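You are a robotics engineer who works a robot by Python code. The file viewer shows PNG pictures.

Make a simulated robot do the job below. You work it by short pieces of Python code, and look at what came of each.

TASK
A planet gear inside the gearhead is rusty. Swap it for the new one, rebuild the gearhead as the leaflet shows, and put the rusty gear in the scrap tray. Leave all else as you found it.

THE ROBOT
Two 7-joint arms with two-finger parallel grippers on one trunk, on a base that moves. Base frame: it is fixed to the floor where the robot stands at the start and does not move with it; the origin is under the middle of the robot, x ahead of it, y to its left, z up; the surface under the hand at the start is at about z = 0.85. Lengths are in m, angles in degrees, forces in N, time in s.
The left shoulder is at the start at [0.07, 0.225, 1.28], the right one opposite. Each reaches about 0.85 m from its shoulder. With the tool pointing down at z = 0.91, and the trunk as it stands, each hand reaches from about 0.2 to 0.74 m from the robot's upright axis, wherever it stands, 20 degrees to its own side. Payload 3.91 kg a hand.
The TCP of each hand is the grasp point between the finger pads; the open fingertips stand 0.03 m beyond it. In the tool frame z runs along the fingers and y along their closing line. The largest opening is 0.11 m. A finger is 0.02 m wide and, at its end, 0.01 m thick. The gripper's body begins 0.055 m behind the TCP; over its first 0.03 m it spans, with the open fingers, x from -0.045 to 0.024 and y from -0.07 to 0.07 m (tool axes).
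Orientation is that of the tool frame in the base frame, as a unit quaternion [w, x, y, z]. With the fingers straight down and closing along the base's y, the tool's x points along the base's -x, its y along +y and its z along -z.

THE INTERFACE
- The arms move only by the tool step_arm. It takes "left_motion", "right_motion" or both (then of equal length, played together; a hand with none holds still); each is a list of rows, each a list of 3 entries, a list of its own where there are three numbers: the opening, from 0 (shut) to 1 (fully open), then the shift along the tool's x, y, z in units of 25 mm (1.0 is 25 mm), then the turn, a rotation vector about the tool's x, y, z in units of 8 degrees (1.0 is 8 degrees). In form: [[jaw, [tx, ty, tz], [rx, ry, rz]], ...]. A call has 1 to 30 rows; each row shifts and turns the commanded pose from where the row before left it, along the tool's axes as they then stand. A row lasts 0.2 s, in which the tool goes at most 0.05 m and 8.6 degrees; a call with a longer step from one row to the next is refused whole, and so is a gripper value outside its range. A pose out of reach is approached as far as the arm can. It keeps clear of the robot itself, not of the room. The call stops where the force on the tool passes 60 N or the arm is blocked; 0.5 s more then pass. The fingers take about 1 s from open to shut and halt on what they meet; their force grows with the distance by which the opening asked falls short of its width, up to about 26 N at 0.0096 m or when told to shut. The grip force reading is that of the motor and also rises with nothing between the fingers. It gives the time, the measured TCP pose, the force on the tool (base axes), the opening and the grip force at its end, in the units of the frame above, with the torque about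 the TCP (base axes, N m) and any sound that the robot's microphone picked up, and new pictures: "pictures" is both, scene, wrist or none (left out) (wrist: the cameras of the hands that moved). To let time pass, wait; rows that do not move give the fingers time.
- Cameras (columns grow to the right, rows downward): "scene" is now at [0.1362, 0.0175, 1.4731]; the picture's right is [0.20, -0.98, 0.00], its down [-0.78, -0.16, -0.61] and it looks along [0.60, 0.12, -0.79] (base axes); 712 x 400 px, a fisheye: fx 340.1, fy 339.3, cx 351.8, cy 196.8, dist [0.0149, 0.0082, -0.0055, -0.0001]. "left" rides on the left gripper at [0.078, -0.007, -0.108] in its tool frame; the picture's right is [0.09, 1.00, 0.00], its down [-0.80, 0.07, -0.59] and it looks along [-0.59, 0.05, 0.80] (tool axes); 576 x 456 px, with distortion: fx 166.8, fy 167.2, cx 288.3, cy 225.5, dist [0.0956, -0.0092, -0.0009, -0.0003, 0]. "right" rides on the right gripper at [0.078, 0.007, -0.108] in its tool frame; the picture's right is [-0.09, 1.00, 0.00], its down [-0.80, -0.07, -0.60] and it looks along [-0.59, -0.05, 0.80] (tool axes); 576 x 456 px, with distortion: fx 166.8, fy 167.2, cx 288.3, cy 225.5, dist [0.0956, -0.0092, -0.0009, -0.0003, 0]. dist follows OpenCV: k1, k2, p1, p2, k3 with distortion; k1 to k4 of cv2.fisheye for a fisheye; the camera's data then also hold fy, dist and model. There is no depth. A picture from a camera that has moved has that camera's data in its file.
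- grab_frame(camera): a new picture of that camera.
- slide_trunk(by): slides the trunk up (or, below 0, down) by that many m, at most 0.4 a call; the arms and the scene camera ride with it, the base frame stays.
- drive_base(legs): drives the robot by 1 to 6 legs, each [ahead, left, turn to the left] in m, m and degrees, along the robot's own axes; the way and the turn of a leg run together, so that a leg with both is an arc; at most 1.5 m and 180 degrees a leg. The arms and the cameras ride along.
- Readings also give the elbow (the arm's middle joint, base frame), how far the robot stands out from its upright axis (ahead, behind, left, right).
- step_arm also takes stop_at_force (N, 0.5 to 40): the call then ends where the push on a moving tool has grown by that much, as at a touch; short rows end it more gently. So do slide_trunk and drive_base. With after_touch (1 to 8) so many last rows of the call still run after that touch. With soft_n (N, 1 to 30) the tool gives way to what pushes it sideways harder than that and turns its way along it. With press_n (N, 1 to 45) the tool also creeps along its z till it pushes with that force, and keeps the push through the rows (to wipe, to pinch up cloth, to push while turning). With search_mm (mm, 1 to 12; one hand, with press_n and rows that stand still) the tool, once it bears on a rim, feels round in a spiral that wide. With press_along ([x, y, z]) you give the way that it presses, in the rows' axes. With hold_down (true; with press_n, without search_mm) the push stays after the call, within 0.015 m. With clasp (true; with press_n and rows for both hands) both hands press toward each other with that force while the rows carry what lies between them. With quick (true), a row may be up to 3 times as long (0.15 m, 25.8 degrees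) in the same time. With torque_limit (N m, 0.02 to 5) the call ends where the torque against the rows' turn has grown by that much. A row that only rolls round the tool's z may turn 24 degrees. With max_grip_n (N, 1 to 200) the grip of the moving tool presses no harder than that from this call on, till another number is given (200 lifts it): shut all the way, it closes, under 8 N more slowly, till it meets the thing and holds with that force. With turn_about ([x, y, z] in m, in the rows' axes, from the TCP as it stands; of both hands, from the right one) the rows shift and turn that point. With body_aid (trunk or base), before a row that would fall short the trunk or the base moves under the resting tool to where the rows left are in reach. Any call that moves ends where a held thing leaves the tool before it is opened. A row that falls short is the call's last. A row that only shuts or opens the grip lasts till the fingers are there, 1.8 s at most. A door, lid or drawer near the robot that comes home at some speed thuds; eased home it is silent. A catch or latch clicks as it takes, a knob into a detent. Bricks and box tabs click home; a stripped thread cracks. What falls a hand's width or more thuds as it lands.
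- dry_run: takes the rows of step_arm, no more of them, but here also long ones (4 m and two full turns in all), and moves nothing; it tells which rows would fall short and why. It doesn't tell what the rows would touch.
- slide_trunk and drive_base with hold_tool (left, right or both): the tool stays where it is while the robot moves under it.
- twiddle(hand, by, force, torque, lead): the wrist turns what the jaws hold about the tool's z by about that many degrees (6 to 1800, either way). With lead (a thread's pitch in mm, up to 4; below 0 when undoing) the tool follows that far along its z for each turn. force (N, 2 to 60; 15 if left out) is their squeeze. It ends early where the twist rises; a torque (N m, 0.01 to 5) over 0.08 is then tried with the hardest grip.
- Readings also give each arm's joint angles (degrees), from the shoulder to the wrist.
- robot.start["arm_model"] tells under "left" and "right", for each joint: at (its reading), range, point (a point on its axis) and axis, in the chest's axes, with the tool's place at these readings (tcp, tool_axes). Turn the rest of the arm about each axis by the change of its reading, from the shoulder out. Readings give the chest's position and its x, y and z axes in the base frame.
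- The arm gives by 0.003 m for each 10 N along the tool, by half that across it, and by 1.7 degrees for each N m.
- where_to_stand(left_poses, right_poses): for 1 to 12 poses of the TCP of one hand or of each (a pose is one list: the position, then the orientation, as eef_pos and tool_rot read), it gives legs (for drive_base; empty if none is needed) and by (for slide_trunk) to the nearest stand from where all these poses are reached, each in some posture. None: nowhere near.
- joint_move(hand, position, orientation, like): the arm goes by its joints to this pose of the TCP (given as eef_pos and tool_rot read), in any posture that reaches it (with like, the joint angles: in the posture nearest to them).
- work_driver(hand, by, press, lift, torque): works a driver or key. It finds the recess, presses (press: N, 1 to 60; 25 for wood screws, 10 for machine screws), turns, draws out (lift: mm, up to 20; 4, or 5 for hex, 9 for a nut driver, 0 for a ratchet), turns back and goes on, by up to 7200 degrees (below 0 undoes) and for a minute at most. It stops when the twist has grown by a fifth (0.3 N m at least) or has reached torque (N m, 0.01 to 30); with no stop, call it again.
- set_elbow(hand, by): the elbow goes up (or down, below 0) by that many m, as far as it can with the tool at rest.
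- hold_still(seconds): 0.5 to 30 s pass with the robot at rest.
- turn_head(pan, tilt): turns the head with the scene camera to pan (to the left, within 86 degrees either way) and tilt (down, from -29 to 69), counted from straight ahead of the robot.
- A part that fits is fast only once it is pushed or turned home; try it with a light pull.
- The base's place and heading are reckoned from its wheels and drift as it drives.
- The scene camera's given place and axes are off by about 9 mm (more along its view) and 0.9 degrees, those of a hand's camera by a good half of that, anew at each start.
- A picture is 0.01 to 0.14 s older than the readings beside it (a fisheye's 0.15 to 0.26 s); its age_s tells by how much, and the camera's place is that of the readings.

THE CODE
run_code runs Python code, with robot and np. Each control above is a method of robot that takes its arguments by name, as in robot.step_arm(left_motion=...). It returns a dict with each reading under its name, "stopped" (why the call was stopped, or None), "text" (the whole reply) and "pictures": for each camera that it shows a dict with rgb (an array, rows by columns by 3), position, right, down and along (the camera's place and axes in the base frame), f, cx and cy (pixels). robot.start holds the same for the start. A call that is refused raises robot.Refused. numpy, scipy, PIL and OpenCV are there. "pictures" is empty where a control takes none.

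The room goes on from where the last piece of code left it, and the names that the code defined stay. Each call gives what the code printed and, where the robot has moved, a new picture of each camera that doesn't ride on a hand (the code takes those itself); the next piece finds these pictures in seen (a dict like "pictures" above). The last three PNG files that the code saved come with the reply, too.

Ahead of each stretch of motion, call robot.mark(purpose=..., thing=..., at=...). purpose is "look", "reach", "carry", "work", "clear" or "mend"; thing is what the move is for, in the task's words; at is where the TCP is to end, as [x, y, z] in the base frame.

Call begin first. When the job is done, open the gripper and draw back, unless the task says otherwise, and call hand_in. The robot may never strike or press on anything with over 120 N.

Request:
begin()

```text
The code runs in /workdir/runs/start0.
time: 0.0
left_eef_pos: [0.4816, 0.258, 1.0853]
left_tool_rot: [-0.001, 0.001, 1.0, -0.001]
left_ft_force: [0.2, 0.2, 0.5]
left_wrist_torque: [0.02, -0.03, -0.02]
left_finger_gap: 0.1102
left_gripper_force: 0.1
left_joint angles: [118.8, 49.7, -114.8, 102.7, -83.8, 17.2, 140.0]
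left_elbow: [0.2551, 0.4401, 1.3704]
right_eef_pos: [0.3627, -0.0955, 1.1876]
right_tool_rot: [0.0, 0.0, 1.0, -0.001]
right_ft_force: [-0.4, 0.7, 0.2]
right_wrist_torque: [0.0, -0.01, 0.01]
right_finger_gap: 0.1099
right_gripper_force: 0.0
right_joint angles: [163.1, 22.3, -133.2, 126.2, -44.6, 48.7, -172.1]
right_elbow: [0.1633, -0.3255, 1.5481]
trunk travel left (down, up): [-0.775, 0.165]
robot x, y, heading: [0.0015, 0.0001, -0.1]
stands out: [0.534, 0.265, 0.52, 0.399]
chest position: [0.0046, 0.001, 1.279]
chest axes: [[1.0, 0.0, -0.0036], [0.0, 1.0, -0.0008], [0.0036, 0.0008, 1.0]]
head pan, tilt: [11.4, 52.4]
at 0 s; pictures: scene
```

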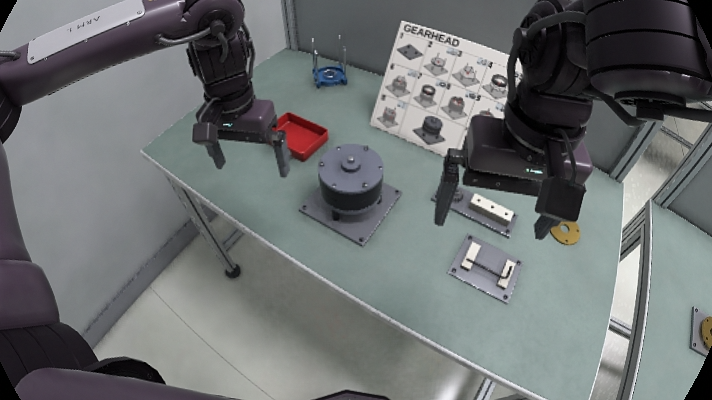

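```python
from PIL import Image
import cv2, json
print(robot.start.keys())
print(robot.start['text'] if 'text' in robot.start else '')
print(robot.start['arm_model'])
P={}
for c in ['scene','left','right']:
    r=robot.grab_frame(camera=c)
    p=r['pictures'][c]; P[c]=p
    print(c,{k:v for k,v in p.items() if k!='rgb'})
    im=Image.fromarray(p['rgb']); im=im.resize((im.width*2,im.height*2),Image.LANCZOS); im.save(f'{c}0.png')
```

```text
dict_keys(['stopped', 'text', 'time', 'left_eef_pos', 'left_tool_rot', 'left_ft_force', 'left_wrist_torque', 'left_finger_gap', 'left_gripper_force', 'left_joint angles', 'left_elbow', 'right_eef_pos', 'right_tool_rot', 'right_ft_force', 'right_wrist_torque', 'right_finger_gap', 'right_gripper_force', 'right_joint angles', 'right_elbow', 'trunk travel left (down, up)', 'robot x, y, heading', 'stands out', 'chest position', 'chest axes', 'head pan, tilt', 'pictures', 'arm_model'])
time: 0.0
left_eef_pos: [0.4816, 0.258, 1.0853]
left_tool_rot: [-0.001, 0.001, 1.0, -0.001]
left_ft_force: [0.2, 0.2, 0.5]
left_wrist_torque: [0.02, -0.03, -0.02]
left_finger_gap: 0.1102
left_gripper_force: 0.1
left_joint angles: [118.8, 49.7, -114.8, 102.7, -83.8, 17.2, 140.0]
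left_elbow: [0.2551, 0.4401, 1.3704]
right_eef_pos: [0.3627, -0.0955, 1.1876]
right_tool_rot: [0.0, 0.0, 1.0, -0.001]
right_ft_force: [-0.4, 0.7, 0.2]
right_wrist_torque: [0.0, -0.01, 0.01]
right_finger_gap: 0.1099
right_gripper_force: 0.0
right_joint angles: [163.1, 22.3, -133.2, 126.2, -44.6, 48.7, -172.1]
right_elbow: [0.1633, -0.3255, 1.5481]
trunk travel left (down, up): [-0.775, 0.165]
robot x, y, heading: [0.0015, 0.0001, -0.1]
stands out: [0.534, 0.265, 0.52, 0.399]
chest position: [0.0046, 0.001, 1.279]
chest axes: [[1.0, 0.0, -0.0036], [0.0, 1.0, -0.0008], [0.0036, 0.0008, 1.0]]
head pan, tilt: [11.4, 52.4]
{'left': {'at': [118.76, 49.68, -114.8, 102.67, -83.79, 17.17, 139.96], 'range': [[-66.0, 170.0], [-23.0, 147.0], [-147.0, 147.0], [2.0, 144.0], [-84.0, 84.0], [-115.0, 115.0], [-172.0, 172.0]], 'point': [[0.0654, 0.154, 0.0005], [0.0654, 0.224, 0.0006], [0.1164, 0.2926, 0.0289], [0.2515, 0.4409, 0.0941], [0.4555, 0.2422, 0.0715], [0.4728, 0.2565, 0.0], [0.4731, 0.2565, -0.055]], 'axis': [[0.0, -1.0, -0.0008], [-0.4842, -0.0007, 0.8749], [-0.5662, -0.7622, -0.3139], [0.1598, 0.2721, -0.9489], [-0.7298, -0.6147, -0.2992], [-0.6435, 0.7654, -0.003], [-0.0051, -0.0004, 1.0]], 'slides': [False, False, False, False, False, False, False], 'tcp': [0.4738, 0.2565, -0.19], 'tool_axes': [[-1.0, -0.0003, -0.0051], [-0.0003, 1.0, 0.0004], [0.0051, 0.0004, -1.0]]}, 'right': {'at': [163.14, 22.34, -133.18, 126.21, -44.56, 48.67, -172.07], 'range': [[-66.0, 170.0], [-23.0, 147.0], [-147.0, 147.0], [2.0, 144.0], [-84.0, 84.0], [-115.0, 115.0], [-172.0, 172.0]], 'point': [[0.0654, -0.156, 0.0003], [0.0654, -0.226, 0.0003], [0.0893, -0.2603, 0.08], [0.1597, -0.3267, 0.2674], [0.297, -0.1057, 0.1495], [0.3532, -0.0979, 0.1004], [0.3536, -0.0979, 0.0454]], 'axis': [[0.0, -1.0,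 -0.0008], [0.9581, 0.0002, -0.2866], [0.2651, -0.3807, 0.8859], [-0.6241, 0.6325, 0.4586], [0.648, 0.0912, 0.7561], [-0.1384, 0.9904, -0.0008], [0.008, 0.0003, -1.0]], 'slides': [False, False, False, False, False, False, False], 'tcp': [0.3547, -0.0978, -0.0896], 'tool_axes': [[-1.0, -0.0005, -0.008], [-0.0005, 1.0, 0.0003], [0.008, 0.0003, -1.0]]}}
scene {'position': array([0.1362, 0.0175, 1.4731]), 'right': array([ 1.981e-01, -9.802e-01,  1.000e-04]), 'down': array([-0.7784, -0.1573, -0.6077]), 'along': array([ 0.5957,  0.1203, -0.7942]), 'f': 340.1, 'cx': 351.8, 'cy': 196.8, 'fy': 339.3, 'dist': array([ 0.0149,  0.0082, -0.0055, -0.0001]), 'model': 'fisheye', 'age_s': 0.188}
left {'position': array([0.4039, 0.2519, 1.1951]), 'right': array([-8.95e-02,  9.96e-01, -7.00e-04]), 'down': array([0.8019, 0.0725, 0.593 ]), 'along': array([ 0.5907,  0.0526, -0.8052]), 'f': 166.8, 'cx': 288.3, 'cy': 225.5, 'fy': 167.2, 'dist': array([ 0.0956, -0.0092, -0.0009, -0.0003,  0.    ]), 'model': 'radial', 'age_s': 0.045}
right {'position': array([ 0.287 , -0.0908,  1.2978]), 'right': array([ 0.0867,  0.9963, -0.0021]), 'down': array([ 0.8004, -0.0684,  0.5955]), 'along': array([ 0.5931, -0.0533, -0.8034]), 'f': 166.8, 'cx': 288.3, 'cy': 225.5, 'fy': 167.2, 'dist': array([ 0.0956, -0.0092, -0.0009, -0.0003,  0.    ]), 'model': 'radial', 'age_s': 0.04}
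at 0 s; pictures: scene0.png, left0.png, right0.png
```

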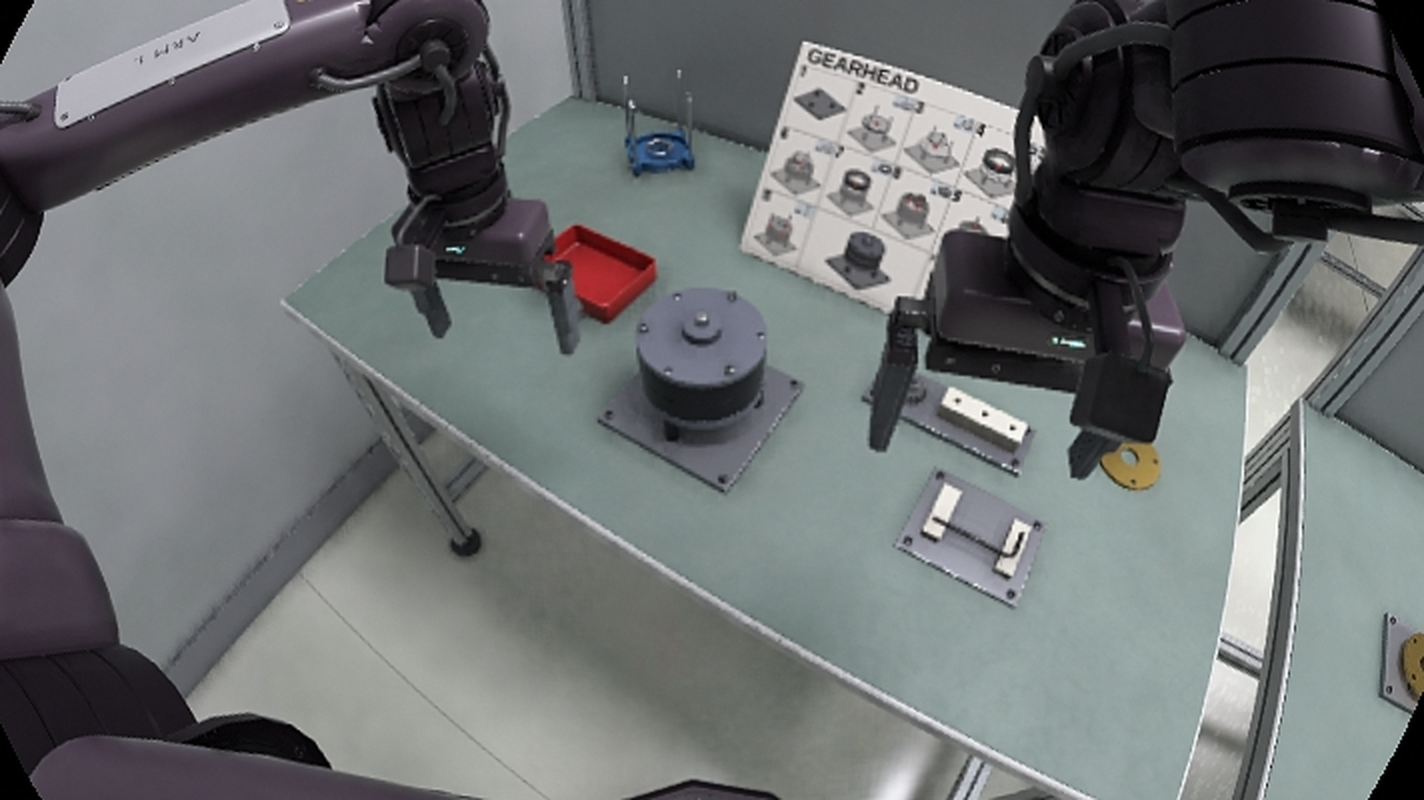

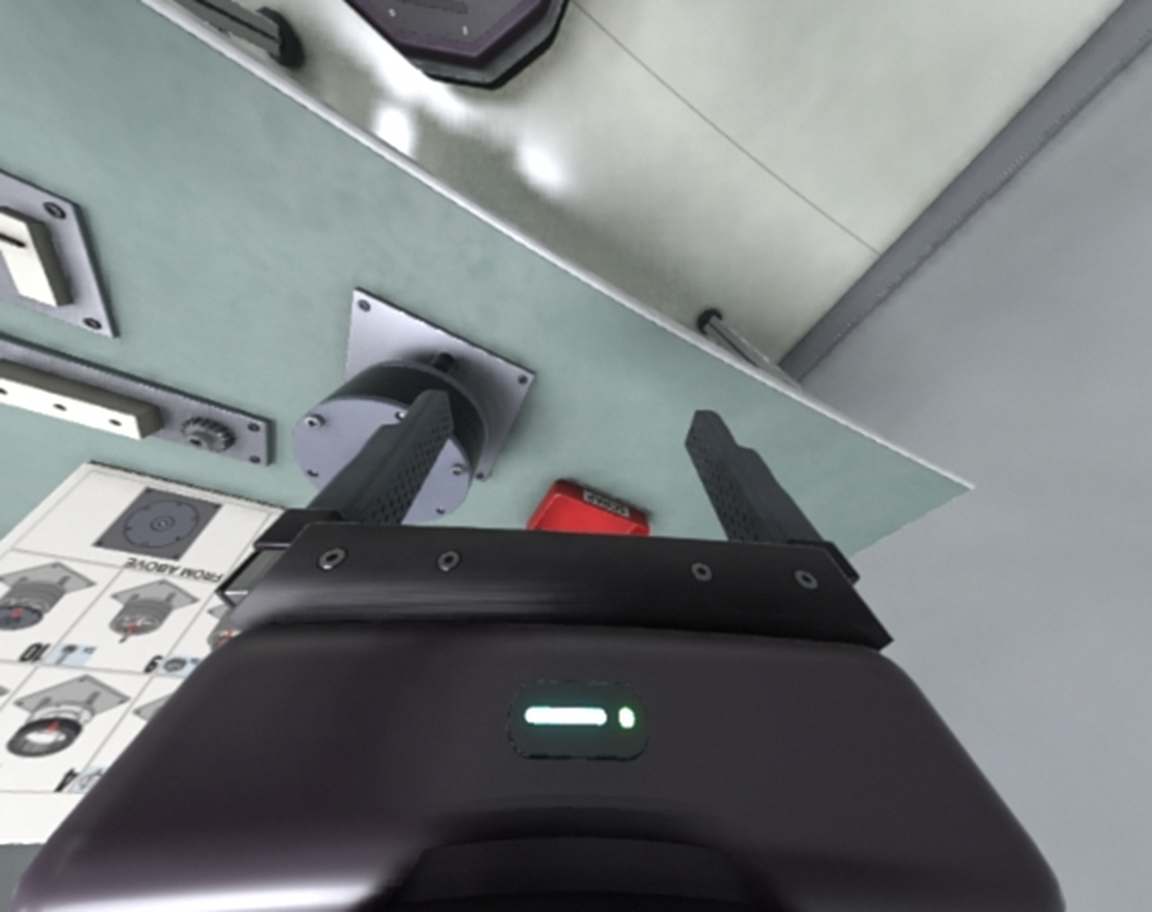

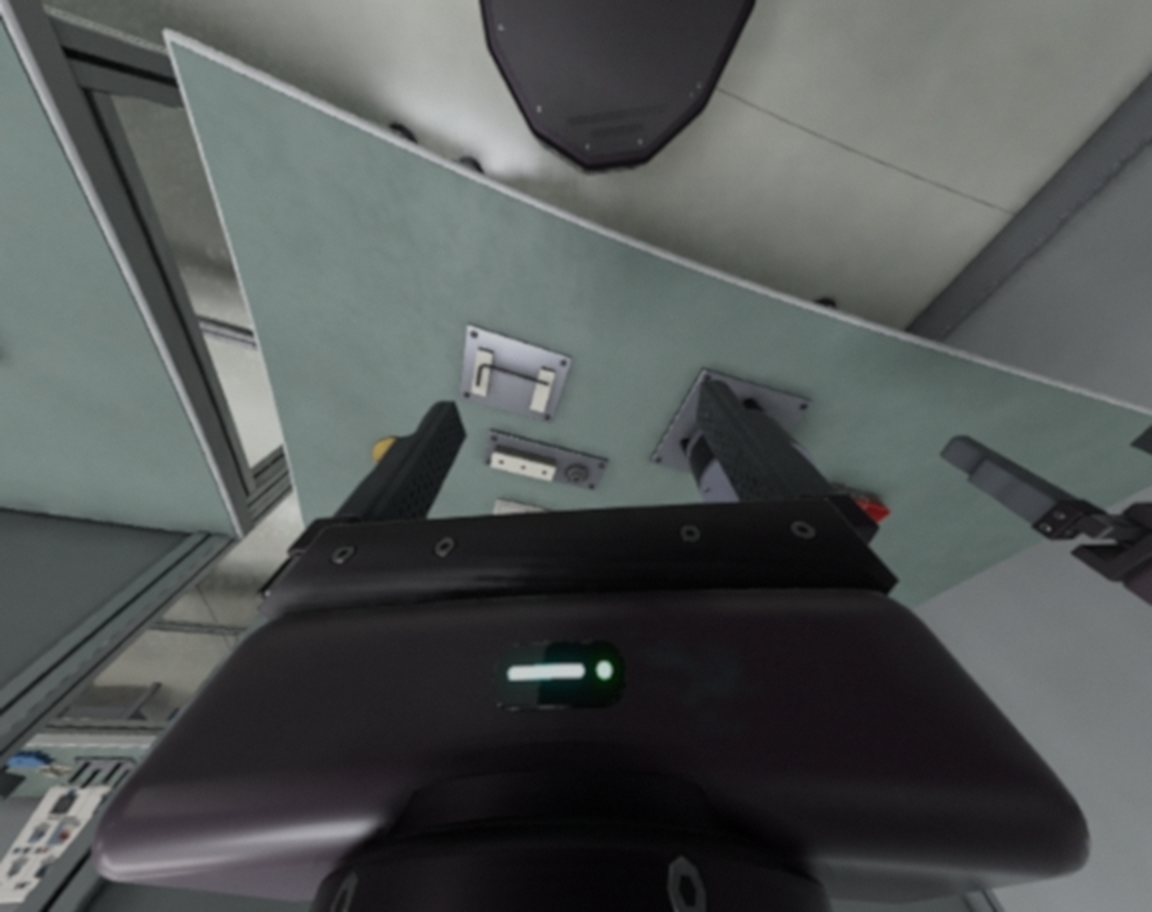

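```python
from scipy.spatial.transform import Rotation as Rot
def crop(p,box,s=5,name='c.png',rot=False):
    rgb=p['rgb'] if isinstance(p,dict) else p
    im=Image.fromarray(rgb).crop(box); im=im.resize((im.width*s,im.height*s),Image.BICUBIC)
    if rot: im=im.rotate(180)
    im.save(name)
def K(p): return np.array([[p['f'],0,p['cx']],[0,p['fy'],p['cy']],[0,0,1.]])
def Rm(p): return np.array([p['right'],p['down'],p['along']]).T
def ray(p,u,v):
    pt=np.array([[[u,v]]],float)
    if p['model']=='fisheye':
        x=cv2.fisheye.undistortPoints(pt,K(p),np.array(p['dist'],float))[0,0]
    else:
        x=cv2.undistortPointsIter(pt,K(p),np.array(p['dist'],float),None,None,(3,100,1e-9))[0,0]
    d=Rm(p)@np.array([x[0],x[1],1.]); return d/np.linalg.norm(d)
def onz(p,u,v,z):
    d=ray(p,u,v); o=np.array(p['position']); return o+d*(z-o[2])/d[2]
def proj(p,X):
    X=np.atleast_2d(np.array(X,float)); c=(X-np.array(p['position']))@Rm(p)
    if p['model']=='fisheye':
        uv,_=cv2.fisheye.projectPoints(c.reshape(-1,1,3),np.zeros(3),np.zeros(3),K(p),np.array(p['dist'],float))
    else:
        uv,_=cv2.projectPoints(c.reshape(-1,1,3),np.zeros(3),np.zeros(3),K(p),np.array(p['dist'],float))
    return uv.reshape(-1,2)
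def tri(obs):
    A=np.zeros((3,3));b=np.zeros(3)
    for p,u,v in obs:
        d=ray(p,u,v);M=np.eye(3)-np.outer(d,d);A+=M;b+=M@np.array(p['position'])
    X=np.linalg.solve(A,b)
    return X,[np.round(proj(p,X)[0]-[u,v],1) for p,u,v in obs]
crop(P['scene'],(360,10,530,165),6,'a.png')
crop(P['scene'],(290,130,410,255),8,'b.png')
crop(P['scene'],(420,170,590,310),7,'c.png')
S=P['scene']
for n,uv in dict(pl1=(299,209),pl2=(363,245),pl3=(402,192),tl=(141,151),tr=(624,183),leafL=(370,124),leafTL=(401,21),key=(487,268),rack=(492,208),gear=(457,196),tray=(300,138),ringY=(565,232)).items():
    print(n,onz(S,*uv,0.85).round(3))
```

```text
pl1 [0.546 0.222 0.85 ]
pl2 [0.483 0.064 0.85 ]
pl3 [ 0.641 -0.001  0.85 ]
tl [0.648 0.768 0.85 ]
tr [ 0.819 -0.689  0.85 ]
leafL [0.867 0.113 0.85 ]
leafTL [1.63  0.093 0.85 ]
key [ 0.475 -0.205  0.85 ]
rack [ 0.637 -0.221  0.85 ]
gear [ 0.656 -0.133  0.85 ]
tray [0.773 0.289 0.85 ]
ringY [ 0.6   -0.418  0.85 ]
at 0 s; pictures: a.png, b.png, c.png
```

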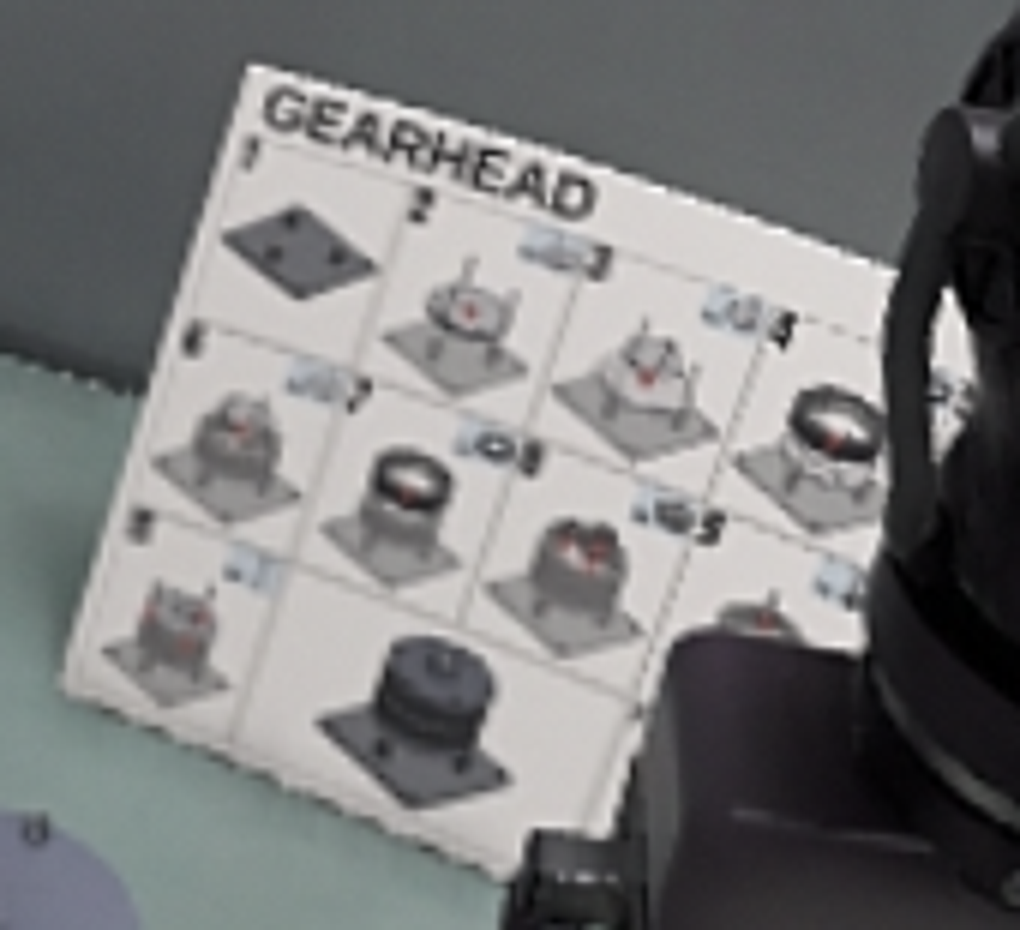

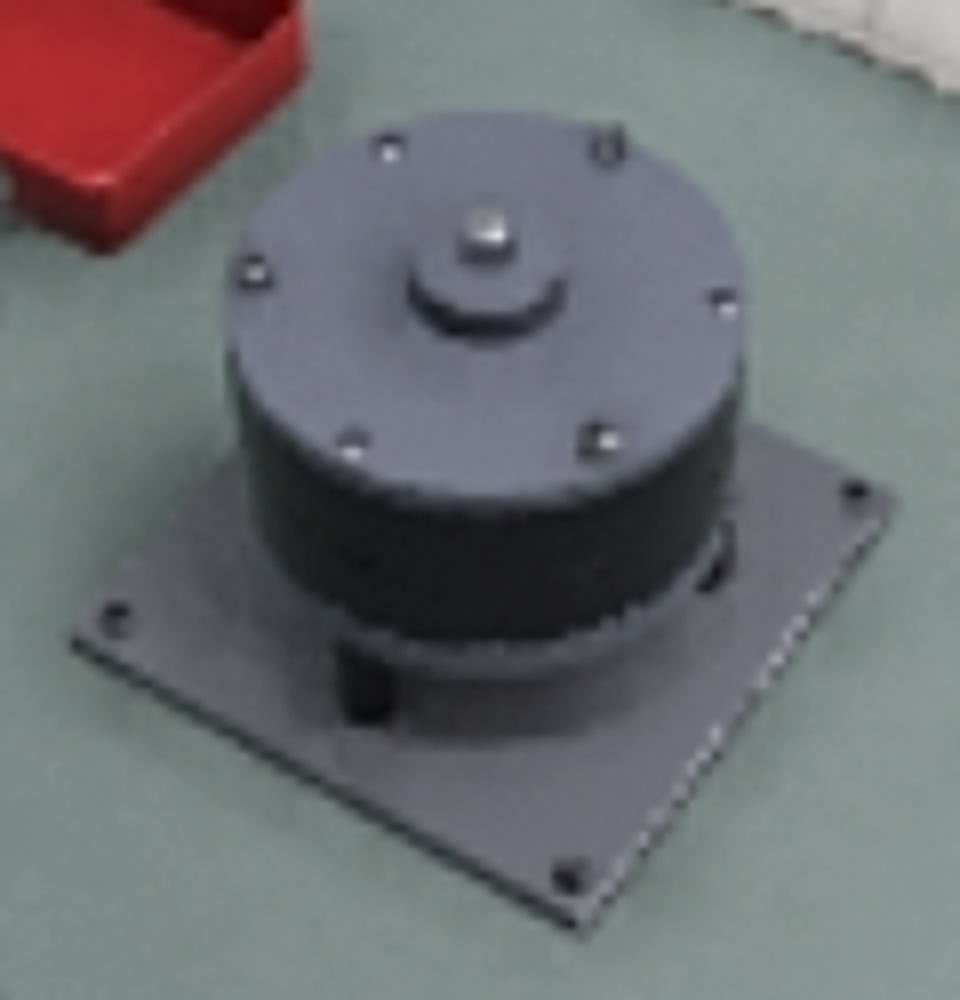

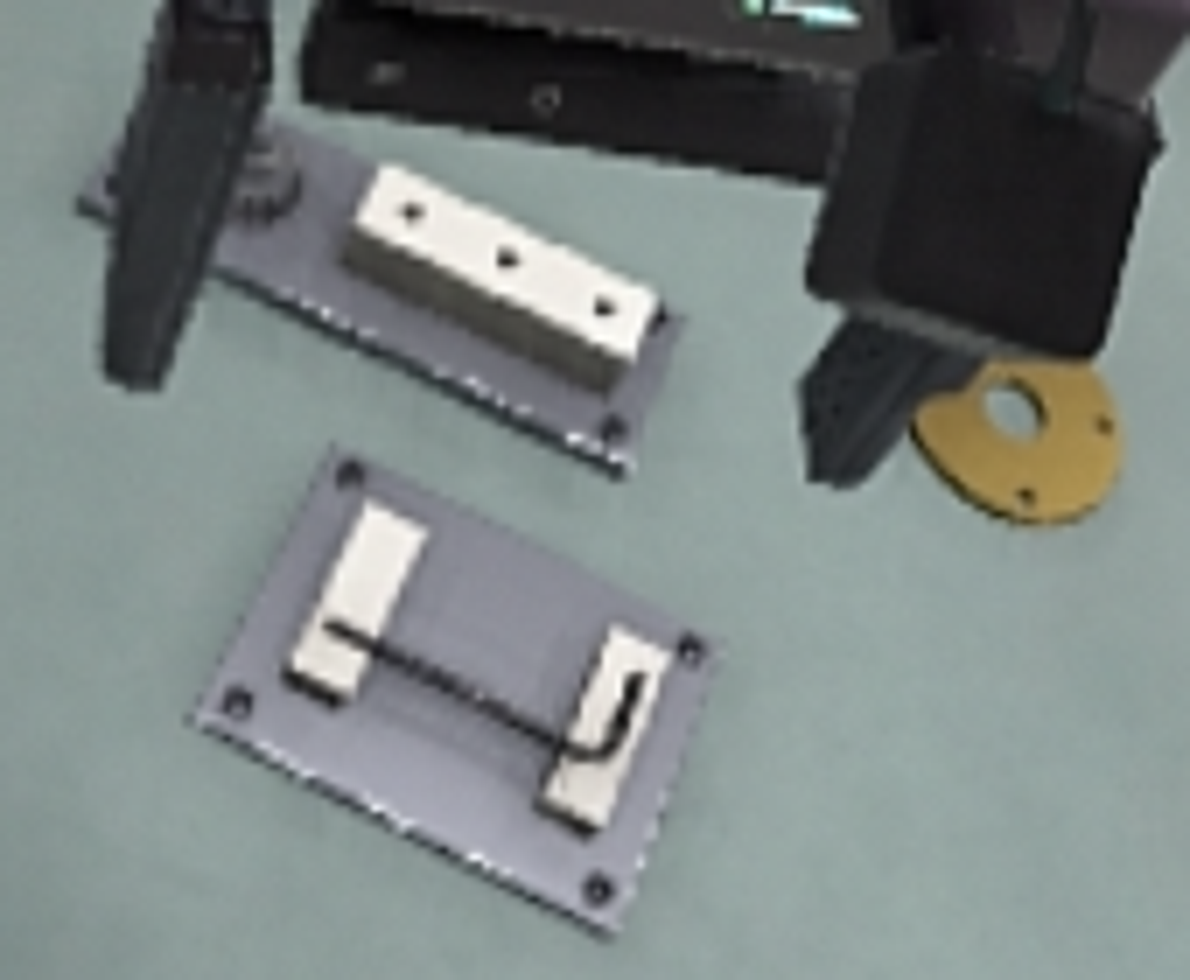

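```python
crop(P['left'],(0,220,160,440),5,'a.png',rot=True)
crop(P['left'],(0,70,340,280),4,'b.png',rot=True)
crop(P['right'],(170,140,420,270),5,'c.png',rot=True)
```

```text
at 0 s; pictures: a.png, b.png, c.png
```

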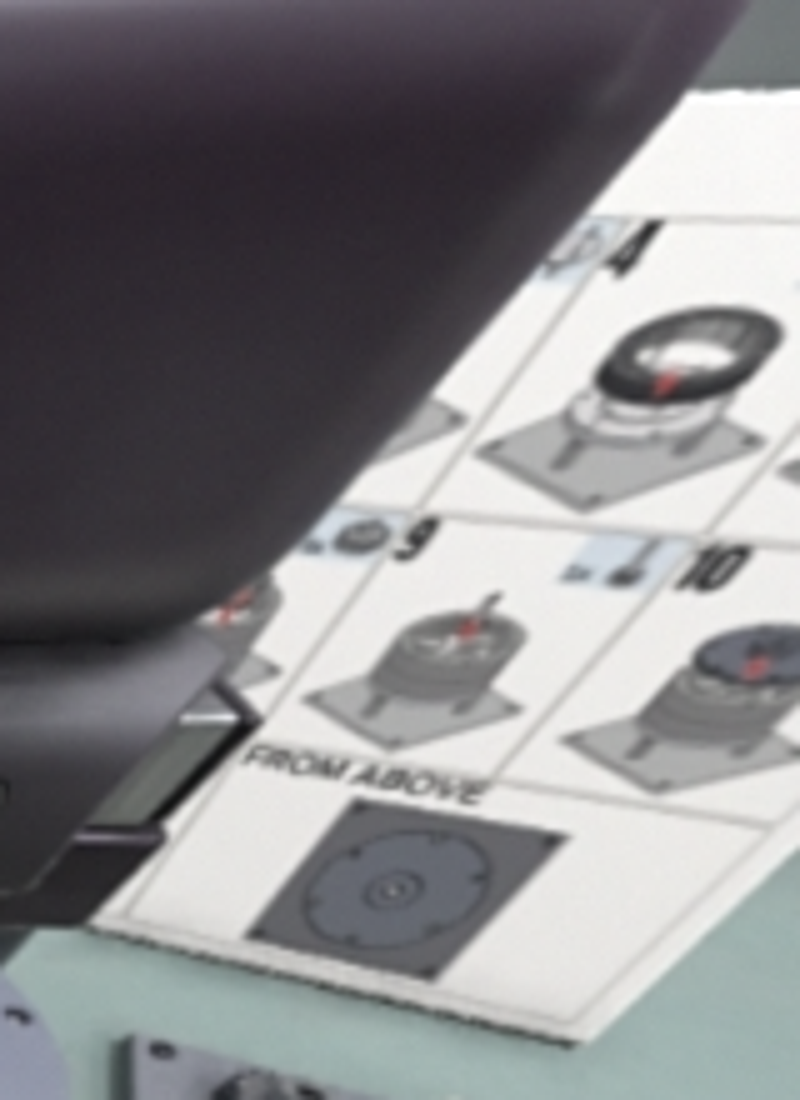

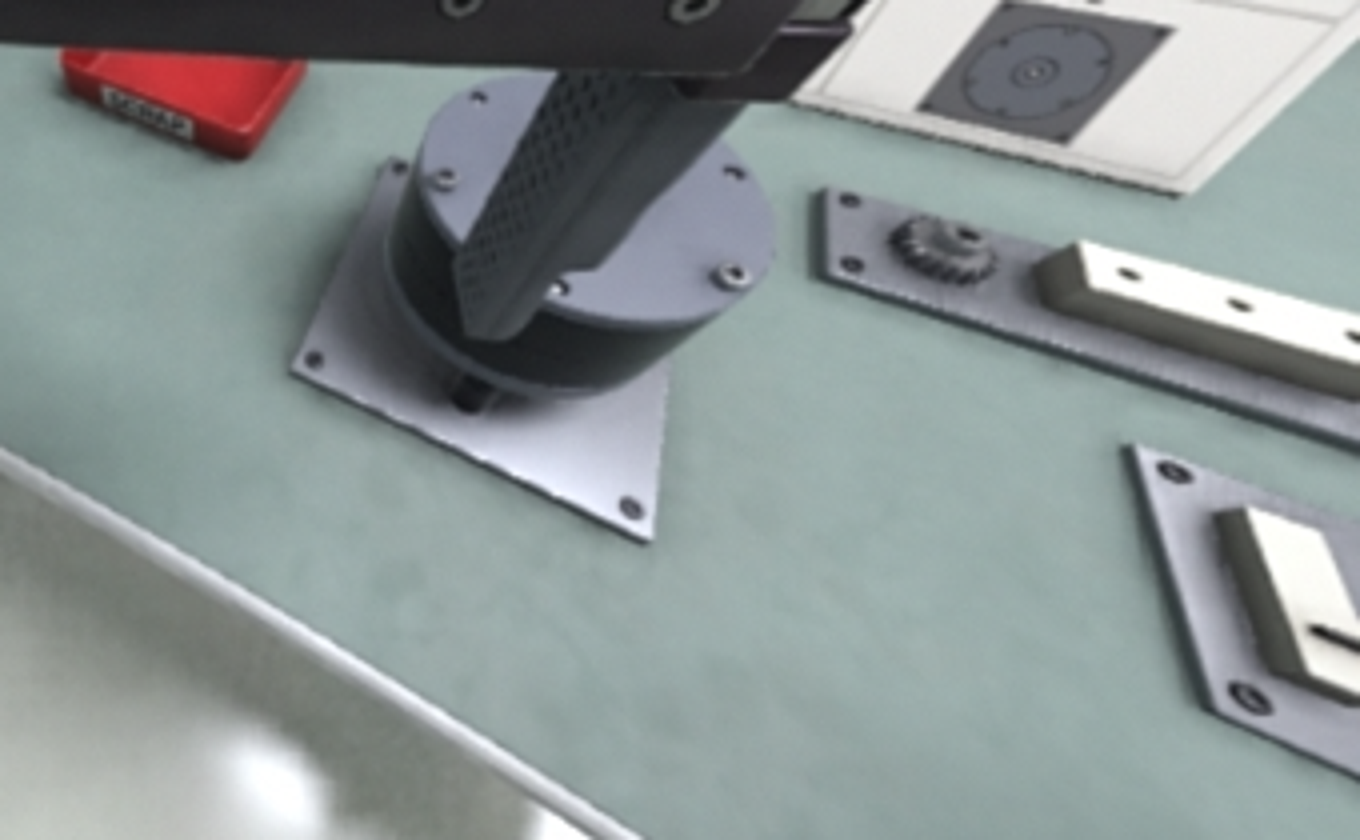

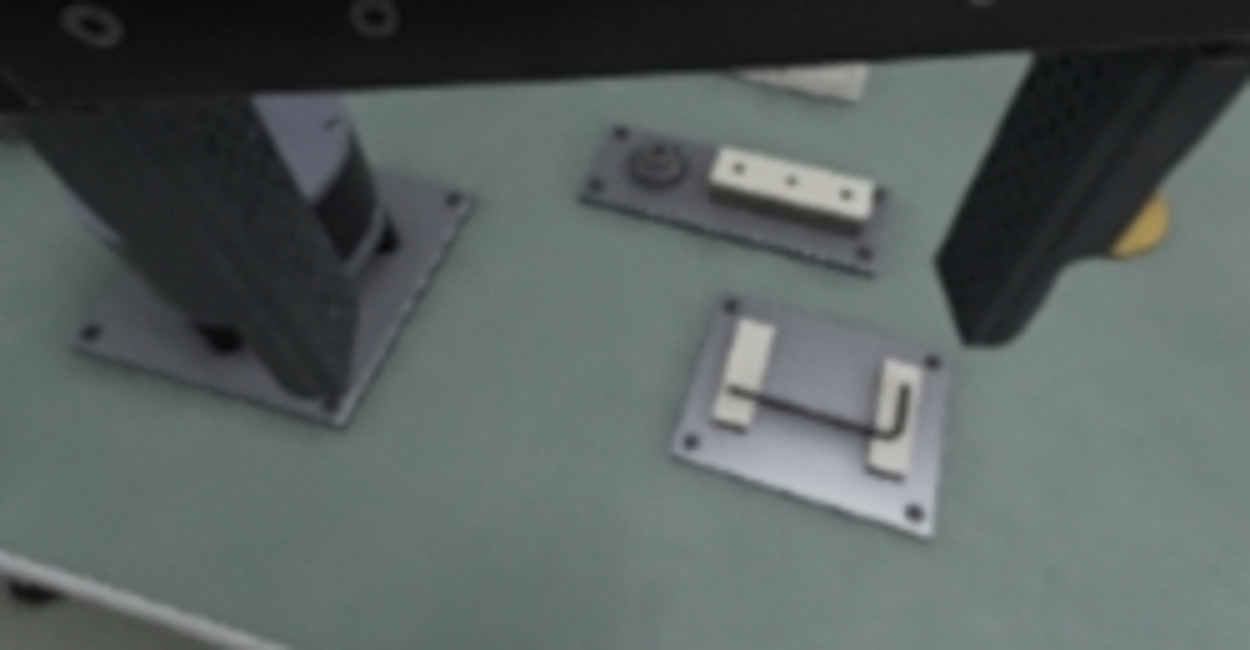

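```python
L=P['left'];R_=P['right']
def c2(box,s,u,v,rot=False):
    # crop pixel -> source pixel
    w=(box[2]-box[0])*s;h=(box[3]-box[1])*s
    if rot: u=w-u;v=h-v
    return box[0]+u/s-0.5, box[1]+v/s-0.5
sb=lambda u,v:(S,*c2((290,130,410,255),8,u,v))
sc=lambda u,v:(S,*c2((420,170,590,310),7,u,v))
lb=lambda u,v:(L,*c2((0,70,340,280),4,u,v,True))
rc=lambda u,v:(R_,*c2((170,140,420,270),5,u,v,True))
pts={
'boltFL':[sb(116,618),lb(314,358),rc(91,331)],
'boltFR':[sb(568,877),lb(631,508),rc(331,403)],
'boltBR':[sb(855,490),rc(454,200)],
'screwL':[sb(255,272),lb(446,178)],
'screwF':[sb(600,438),lb(734,274)],
'pinF':[sb(350,445),lb(558,288)],
'pinR':[sb(724,302),lb(735,172),rc(332,123)],
'pinB':[sb(390,149),lb(478,97)],
'hole1':[sc(412,211),lb(1129,274),rc(739,168)],
'hole2':[sc(507,258),lb(1240,304),rc(792,181)],
'hole3':[sc(604,306),rc(847,194)],
'keytip':[sc(325,625),lb(1311,629),rc(728,388)],
'keyshort':[sc(636,676),rc(904,383)],
'keybend':[sc(604,752),rc(895,436)],
'kbolt1':[sc(350,472),lb(1175,472),rc(731,305)],
'kbolt2':[sc(238,703),lb(1250,697),rc(690,441)],
'kbolt3':[sc(598,887),rc(914,512)],
'kbolt4':[sc(691,648),rc(933,361)],
'gear':[lb(968,234),rc(660,150)],
'leafBR':[lb(1185,193),rc(860,99)],
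}
for k,o in pts.items():
    X,e=tri(o);print(k,X.round(4),e)
for uv in [(141,151),(250,233),(400,325),(540,396),(592,399),(623,184),(288,49)]:
    print(uv,onz(S,*uv,0.85).round(3))
```

```text
boltFL [0.5566 0.2091 0.8592] [array([ 1.3, -3. ]), array([ 1., -2.]), array([-0.1, -1. ])]
boltFR [0.4983 0.0693 0.8602] [array([ 1.3, -3. ]), array([ 1.1, -2.8]), array([-0.2, -0.7])]
boltBR [0.6401 0.0128 0.8548] [array([ 0.1, -0.7]), array([-0. , -0.5])]
screwL [0.5846 0.1694 0.9782] [array([ 0.5, -2.6]), array([ 0.4, -3.2])]
screwF [0.5493 0.0749 0.9767] [array([ 0.7, -2.6]), array([ 0.8, -3.5])]
pinF [0.54   0.1337 0.9715] [array([ 0.9, -2.7]), array([ 0.9, -3.7])]
pinR [0.6046 0.0522 0.971 ] [array([ 1. , -2.6]), array([ 0.7, -2.8]), array([ 0.3, -0.4])]
pinB [0.6376 0.1477 0.9745] [array([ 0.1, -2.4]), array([ 0.1, -2.9])]
hole1 [ 0.6326 -0.1766  0.8829] [array([-0. , -1.6]), array([ 0.5, -2.7]), array([-0.2,  0.5])]
hole2 [ 0.6192 -0.2089  0.8833] [array([-0. , -1.6]), array([ 0.6, -3. ]), array([-0.3,  0.7])]
hole3 [ 0.5842 -0.2317  0.9066] [array([-0.1, -0.4]), array([-0.1, -0.3])]
keytip [ 0.485  -0.1513  0.8688] [array([-0.1, -2.7]), array([ 0.3, -3.9]), array([-0.8,  0.1])]
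keyshort [ 0.4806 -0.2506  0.8643] [array([-1.1, -0.9]), array([-1.1, -0.5])]
keybend [ 0.4445 -0.2317  0.8815] [array([-1.2, -0.9]), array([-1.1, -0.5])]
kbolt1 [ 0.5452 -0.1617  0.8578] [array([-0.1, -1.9]), array([ 0.3, -3. ]), array([-0.5,  0.4])]
kbolt2 [ 0.4614 -0.1283  0.857 ] [array([-0.2, -2.7]), array([ 0.1, -4.2]), array([-1. ,  0.1])]
kbolt3 [ 0.4151 -0.2407  0.8524] [array([-1.4, -0.8]), array([-1.3, -0.5])]
kbolt4 [ 0.4957 -0.2726  0.8588] [array([-1.1, -0.7]), array([-1. , -0.4])]
gear [ 0.6561 -0.1264  0.8804] [array([ 0.3, -1.3]), array([0. , 0.8])]
leafBR [ 0.7174 -0.2808  0.8535] [array([ 0.5, -1.5]), array([0. , 0.9])]
(141, 151) [0.648 0.768 0.85 ]
(250, 233) [0.461 0.311 0.85 ]
(400, 325) [ 0.326 -0.036  0.85 ]
(540, 396) [ 0.213 -0.325  0.85 ]
(592, 399) [ 0.205 -0.45   0.85 ]
(623, 184) [ 0.814 -0.682  0.85 ]
(288, 49) [1.264 0.498 0.85 ]
at 0 s; pictures: none, as the robot has not moved
```

```python
import time
print('leg FL',onz(S,232,271,0).round(3), onz(L,355,160,0).round(3))
print('leg',onz(L,143,20,0).round(3),onz(R_,235,82,0).round(3),onz(R_,201,65,0).round(3),onz(R_,413,152,0).round(3))
print('base',tri([(L,196,6),(R_,294,73.5)]),tri([(L,232.5,15),(R_,320,71)]))
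for uv in [(243,0),(246,25),(267,65),(292,84),(322,83),(355,50),(377,2)]:
    print(uv,onz(R_,*uv,0.2).round(3))
e1=np.array([np.cos(np.radians(-21.7)),np.sin(np.radians(-21.7)),0]);e2=np.array([-e1[1],e1[0],0])
# leaflet top-left
d=ray(S,401,21);o=np.array(S['position']);t=(0.426-o@e2)/(d@e2);X=o+t*d;print('leaf TL',X,X@e1)
from scipy.optimize import least_squares
AM=robot.start['arm_model']
def fk(hand,q):
    m=AM[hand];R=np.eye(3);t=np.zeros(3);pts=[]
    for i in range(7):
        a=np.array(m['axis'][i]);a=a/np.linalg.norm(a);p=np.array(m['point'][i])
        pts.append(R@p+t)
        Ri=Rot.from_rotvec(a*np.radians(q[i]-m['at'][i])).as_matrix()
        t=t+R@(p-Ri@p);R=R@Ri
    return R@np.array(m['tcp'])+t, R@np.array(m['tool_axes']).T, np.array(pts)
def ik(hand,pos,Rt,q0=None,n=6):
    m=AM[hand];rg=np.array(m['range']);mid=rg.mean(1);half=(rg[:,1]-rg[:,0])/2
    best=None;rs=np.random.RandomState(0)
    for k in range(n):
        q=np.clip(np.array(q0 if (q0 is not None and k==0) else mid+half*rs.uniform(-.7,.7,7)),rg[:,0]+.1,rg[:,1]-.1)
        def f(q):
            p,R,_=fk(hand,q)
            return np.r_[(p-pos)*1000,Rot.from_matrix(R.T@Rt).as_rotvec()*300,0.5*((q-mid)/half)**5]
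        s=least_squares(f,q,bounds=(rg[:,0],rg[:,1]),max_nfev=60)
        if best is None or s.cost<best.cost: best=s
    return best.x,np.linalg.norm(best.fun[:6])
def Rdown(yaw):
    # yaw 0: camera toward the robot (tool x = -X)
    return Rot.from_euler('z',yaw,degrees=True).as_matrix()@np.diag([-1.,1,-1])
t0=time.time();print(ik('left',np.array([0.4,0.1,-0.3]),Rdown(0)),time.time()-t0)
```

```text
leg FL [0.675 0.725 0.   ] [0.694 0.73  0.   ]
leg [ 0.235 -0.399  0.   ] [ 0.21  -0.391  0.   ] [ 0.137 -0.552  0.   ] [0.685 0.746 0.   ]
base (array([ 0.22240423, -0.0628127 ,  0.28747348]), [array([ 0. , -0.9]), array([-0.1,  0.6])]) (array([0.22504512, 0.04958193, 0.28281515]), [array([ 0.1, -0.6]), array([-0.1,  0.5])])
(243, 0) [ 0.007 -0.244  0.2  ]
(246, 25) [ 0.064 -0.248  0.2  ]
(267, 65) [ 0.178 -0.182  0.2  ]
(292, 84) [ 0.249 -0.072  0.2  ]
(322, 83) [0.259 0.073 0.2  ]
(355, 50) [0.172 0.21  0.2  ]
(377, 2) [0.061 0.27  0.2  ]
leaf TL [0.99928811 0.06082713 1.11320423] 0.9059804942714862
(array([ 103.56481759,   30.68559034, -113.01774491,  113.75534859,
        -70.76895242,    4.55587064,  171.45500299]), np.float64(0.0023432236933592096)) 0.5384719371795654
at 0 s; pictures: none, as the robot has not moved
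```

```python
def T2B(u,v,z): return u*e1+v*e2+np.array([0,0,z])
def B2T(X): return np.array([X@e1,X@e2,X[2]])
Lt={'rack3':(0.652,0.0,0.893),'key':(0.511,-0.012,0.872),'tray':(0.60,0.54,0.9),'scrB':(0.57,0.33,0.98),'gear':(0.656,0.126,0.88)}
Rt_={'scrL':(0.481,0.374,1.08),'scrB':(0.57,0.33,1.08),'scrF':(0.483,0.273,1.08)}
# max shoulder-wrist distance
for h in ['left','right']:
    q=np.array(AM[h]['at']);q[3]=2;q[4]=-80
    p,R,pts=fk(h,q);print(np.linalg.norm(pts[5]-pts[1]),np.linalg.norm(pts[4]-pts[1]),np.linalg.norm(pts[5]-pts[4]))
res=[]
for u0 in [0.08,0.11,0.13]:
  best=None
  for v0 in np.arange(0,0.3,0.01):
    for hd in range(-10,30,3):
      for zs in [1.15,1.2,1.25]:
        c,s=np.cos(np.radians(hd)),np.sin(np.radians(hd))
        sl=np.array([u0+0.07*c-0.225*s,v0+0.07*s+0.225*c,zs]);sr=np.array([u0+0.07*c+0.225*s,v0+0.07*s-0.225*c,zs])
        d=[np.linalg.norm(np.array(t)+[0,0,0.19]-sl) for t in Lt.values()]+[np.linalg.norm(np.array(t)+[0,0,0.19]-sr) for t in Rt_.values()]
        if best is None or max(d)<best[0]: best=(max(d),u0,v0,hd,zs,np.round(d,3))
  print(best)
```

```text
0.6031419918330901 0.5856144736869945 0.07494017614070578
0.603064754463611 0.5855077176454678 0.07503392566033046
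(np.float64(0.6106902002523665), 0.08, np.float64(0.17), -10, 1.2, array([0.611, 0.526, 0.456, 0.386, 0.548, 0.578, 0.61 , 0.507]))
(np.float64(0.5882201659629074), 0.11, np.float64(0.17), -10, 1.2, array([0.588, 0.508, 0.429, 0.357, 0.522, 0.559, 0.587, 0.486]))
(np.float64(0.5736229240126887), 0.13, np.float64(0.17), -10, 1.2, array([0.574, 0.497, 0.411, 0.337, 0.506, 0.547, 0.573, 0.472]))
at 0 s; pictures: none, as the robot has not moved
```

```python
tgt=T2B(0.11,0.25,0)[:2]-np.array([0.0015,0.0001]);th=np.radians(-21.7+0.1)
Rz=lambda a:np.array([[np.cos(a),-np.sin(a)],[np.sin(a),np.cos(a)]])
leg=Rz(-th/2+np.radians(0.1))@tgt/(np.sin(th/2)/(th/2))
print(leg)
robot.mark(purpose="reach",thing="gearhead",at=list(T2B(0.59,0.508,1.085)))
r=robot.drive_base(legs=[[float(leg[0]),float(leg[1]),float(np.degrees(th))]])
print(r['text']);ST=r
S1=r['pictures']['scene']
crop(S1,(0,0,712,400),2,'a.png')
```

```text
[0.15435533 0.22591346]
time: 2.4
left_eef_pos: [0.7385, 0.25, 1.0841]
left_tool_rot: [-0.003, 0.192, 0.981, -0.001]
left_ft_force: [-0.6, 0.4, -0.4]
left_wrist_torque: [0.02, 0.0, 0.01]
left_finger_gap: 0.1102
left_gripper_force: 0.1
left_joint angles: [118.7, 49.7, -114.8, 102.6, -83.8, 17.3, 139.9]
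left_elbow: [0.597, 0.504, 1.371]
right_eef_pos: [0.4955, -0.0329, 1.1866]
right_tool_rot: [-0.002, 0.191, 0.982, -0.001]
right_ft_force: [-0.2, -0.1, 0.1]
right_wrist_torque: [-0.02, 0.01, 0.02]
right_finger_gap: 0.1099
right_gripper_force: 0.1
right_joint angles: [163.1, 22.2, -133.2, 126.1, -44.6, 48.7, -172.1]
right_elbow: [0.2256, -0.1703, 1.5477]
trunk travel left (down, up): [-0.775, 0.165]
robot x, y, heading: [0.1928, 0.1899, -21.9]
stands out: [0.536, 0.265, 0.521, 0.397]
chest position: [0.2004, 0.1923, 1.2797]
chest axes: [[0.9266, -0.3759, -0.0045], [0.3759, 0.9266, -0.0016], [0.0048, -0.0002, 1.0]]
head pan, tilt: [11.4, 52.4]
at 2 s; pictures: scene, a.png
```

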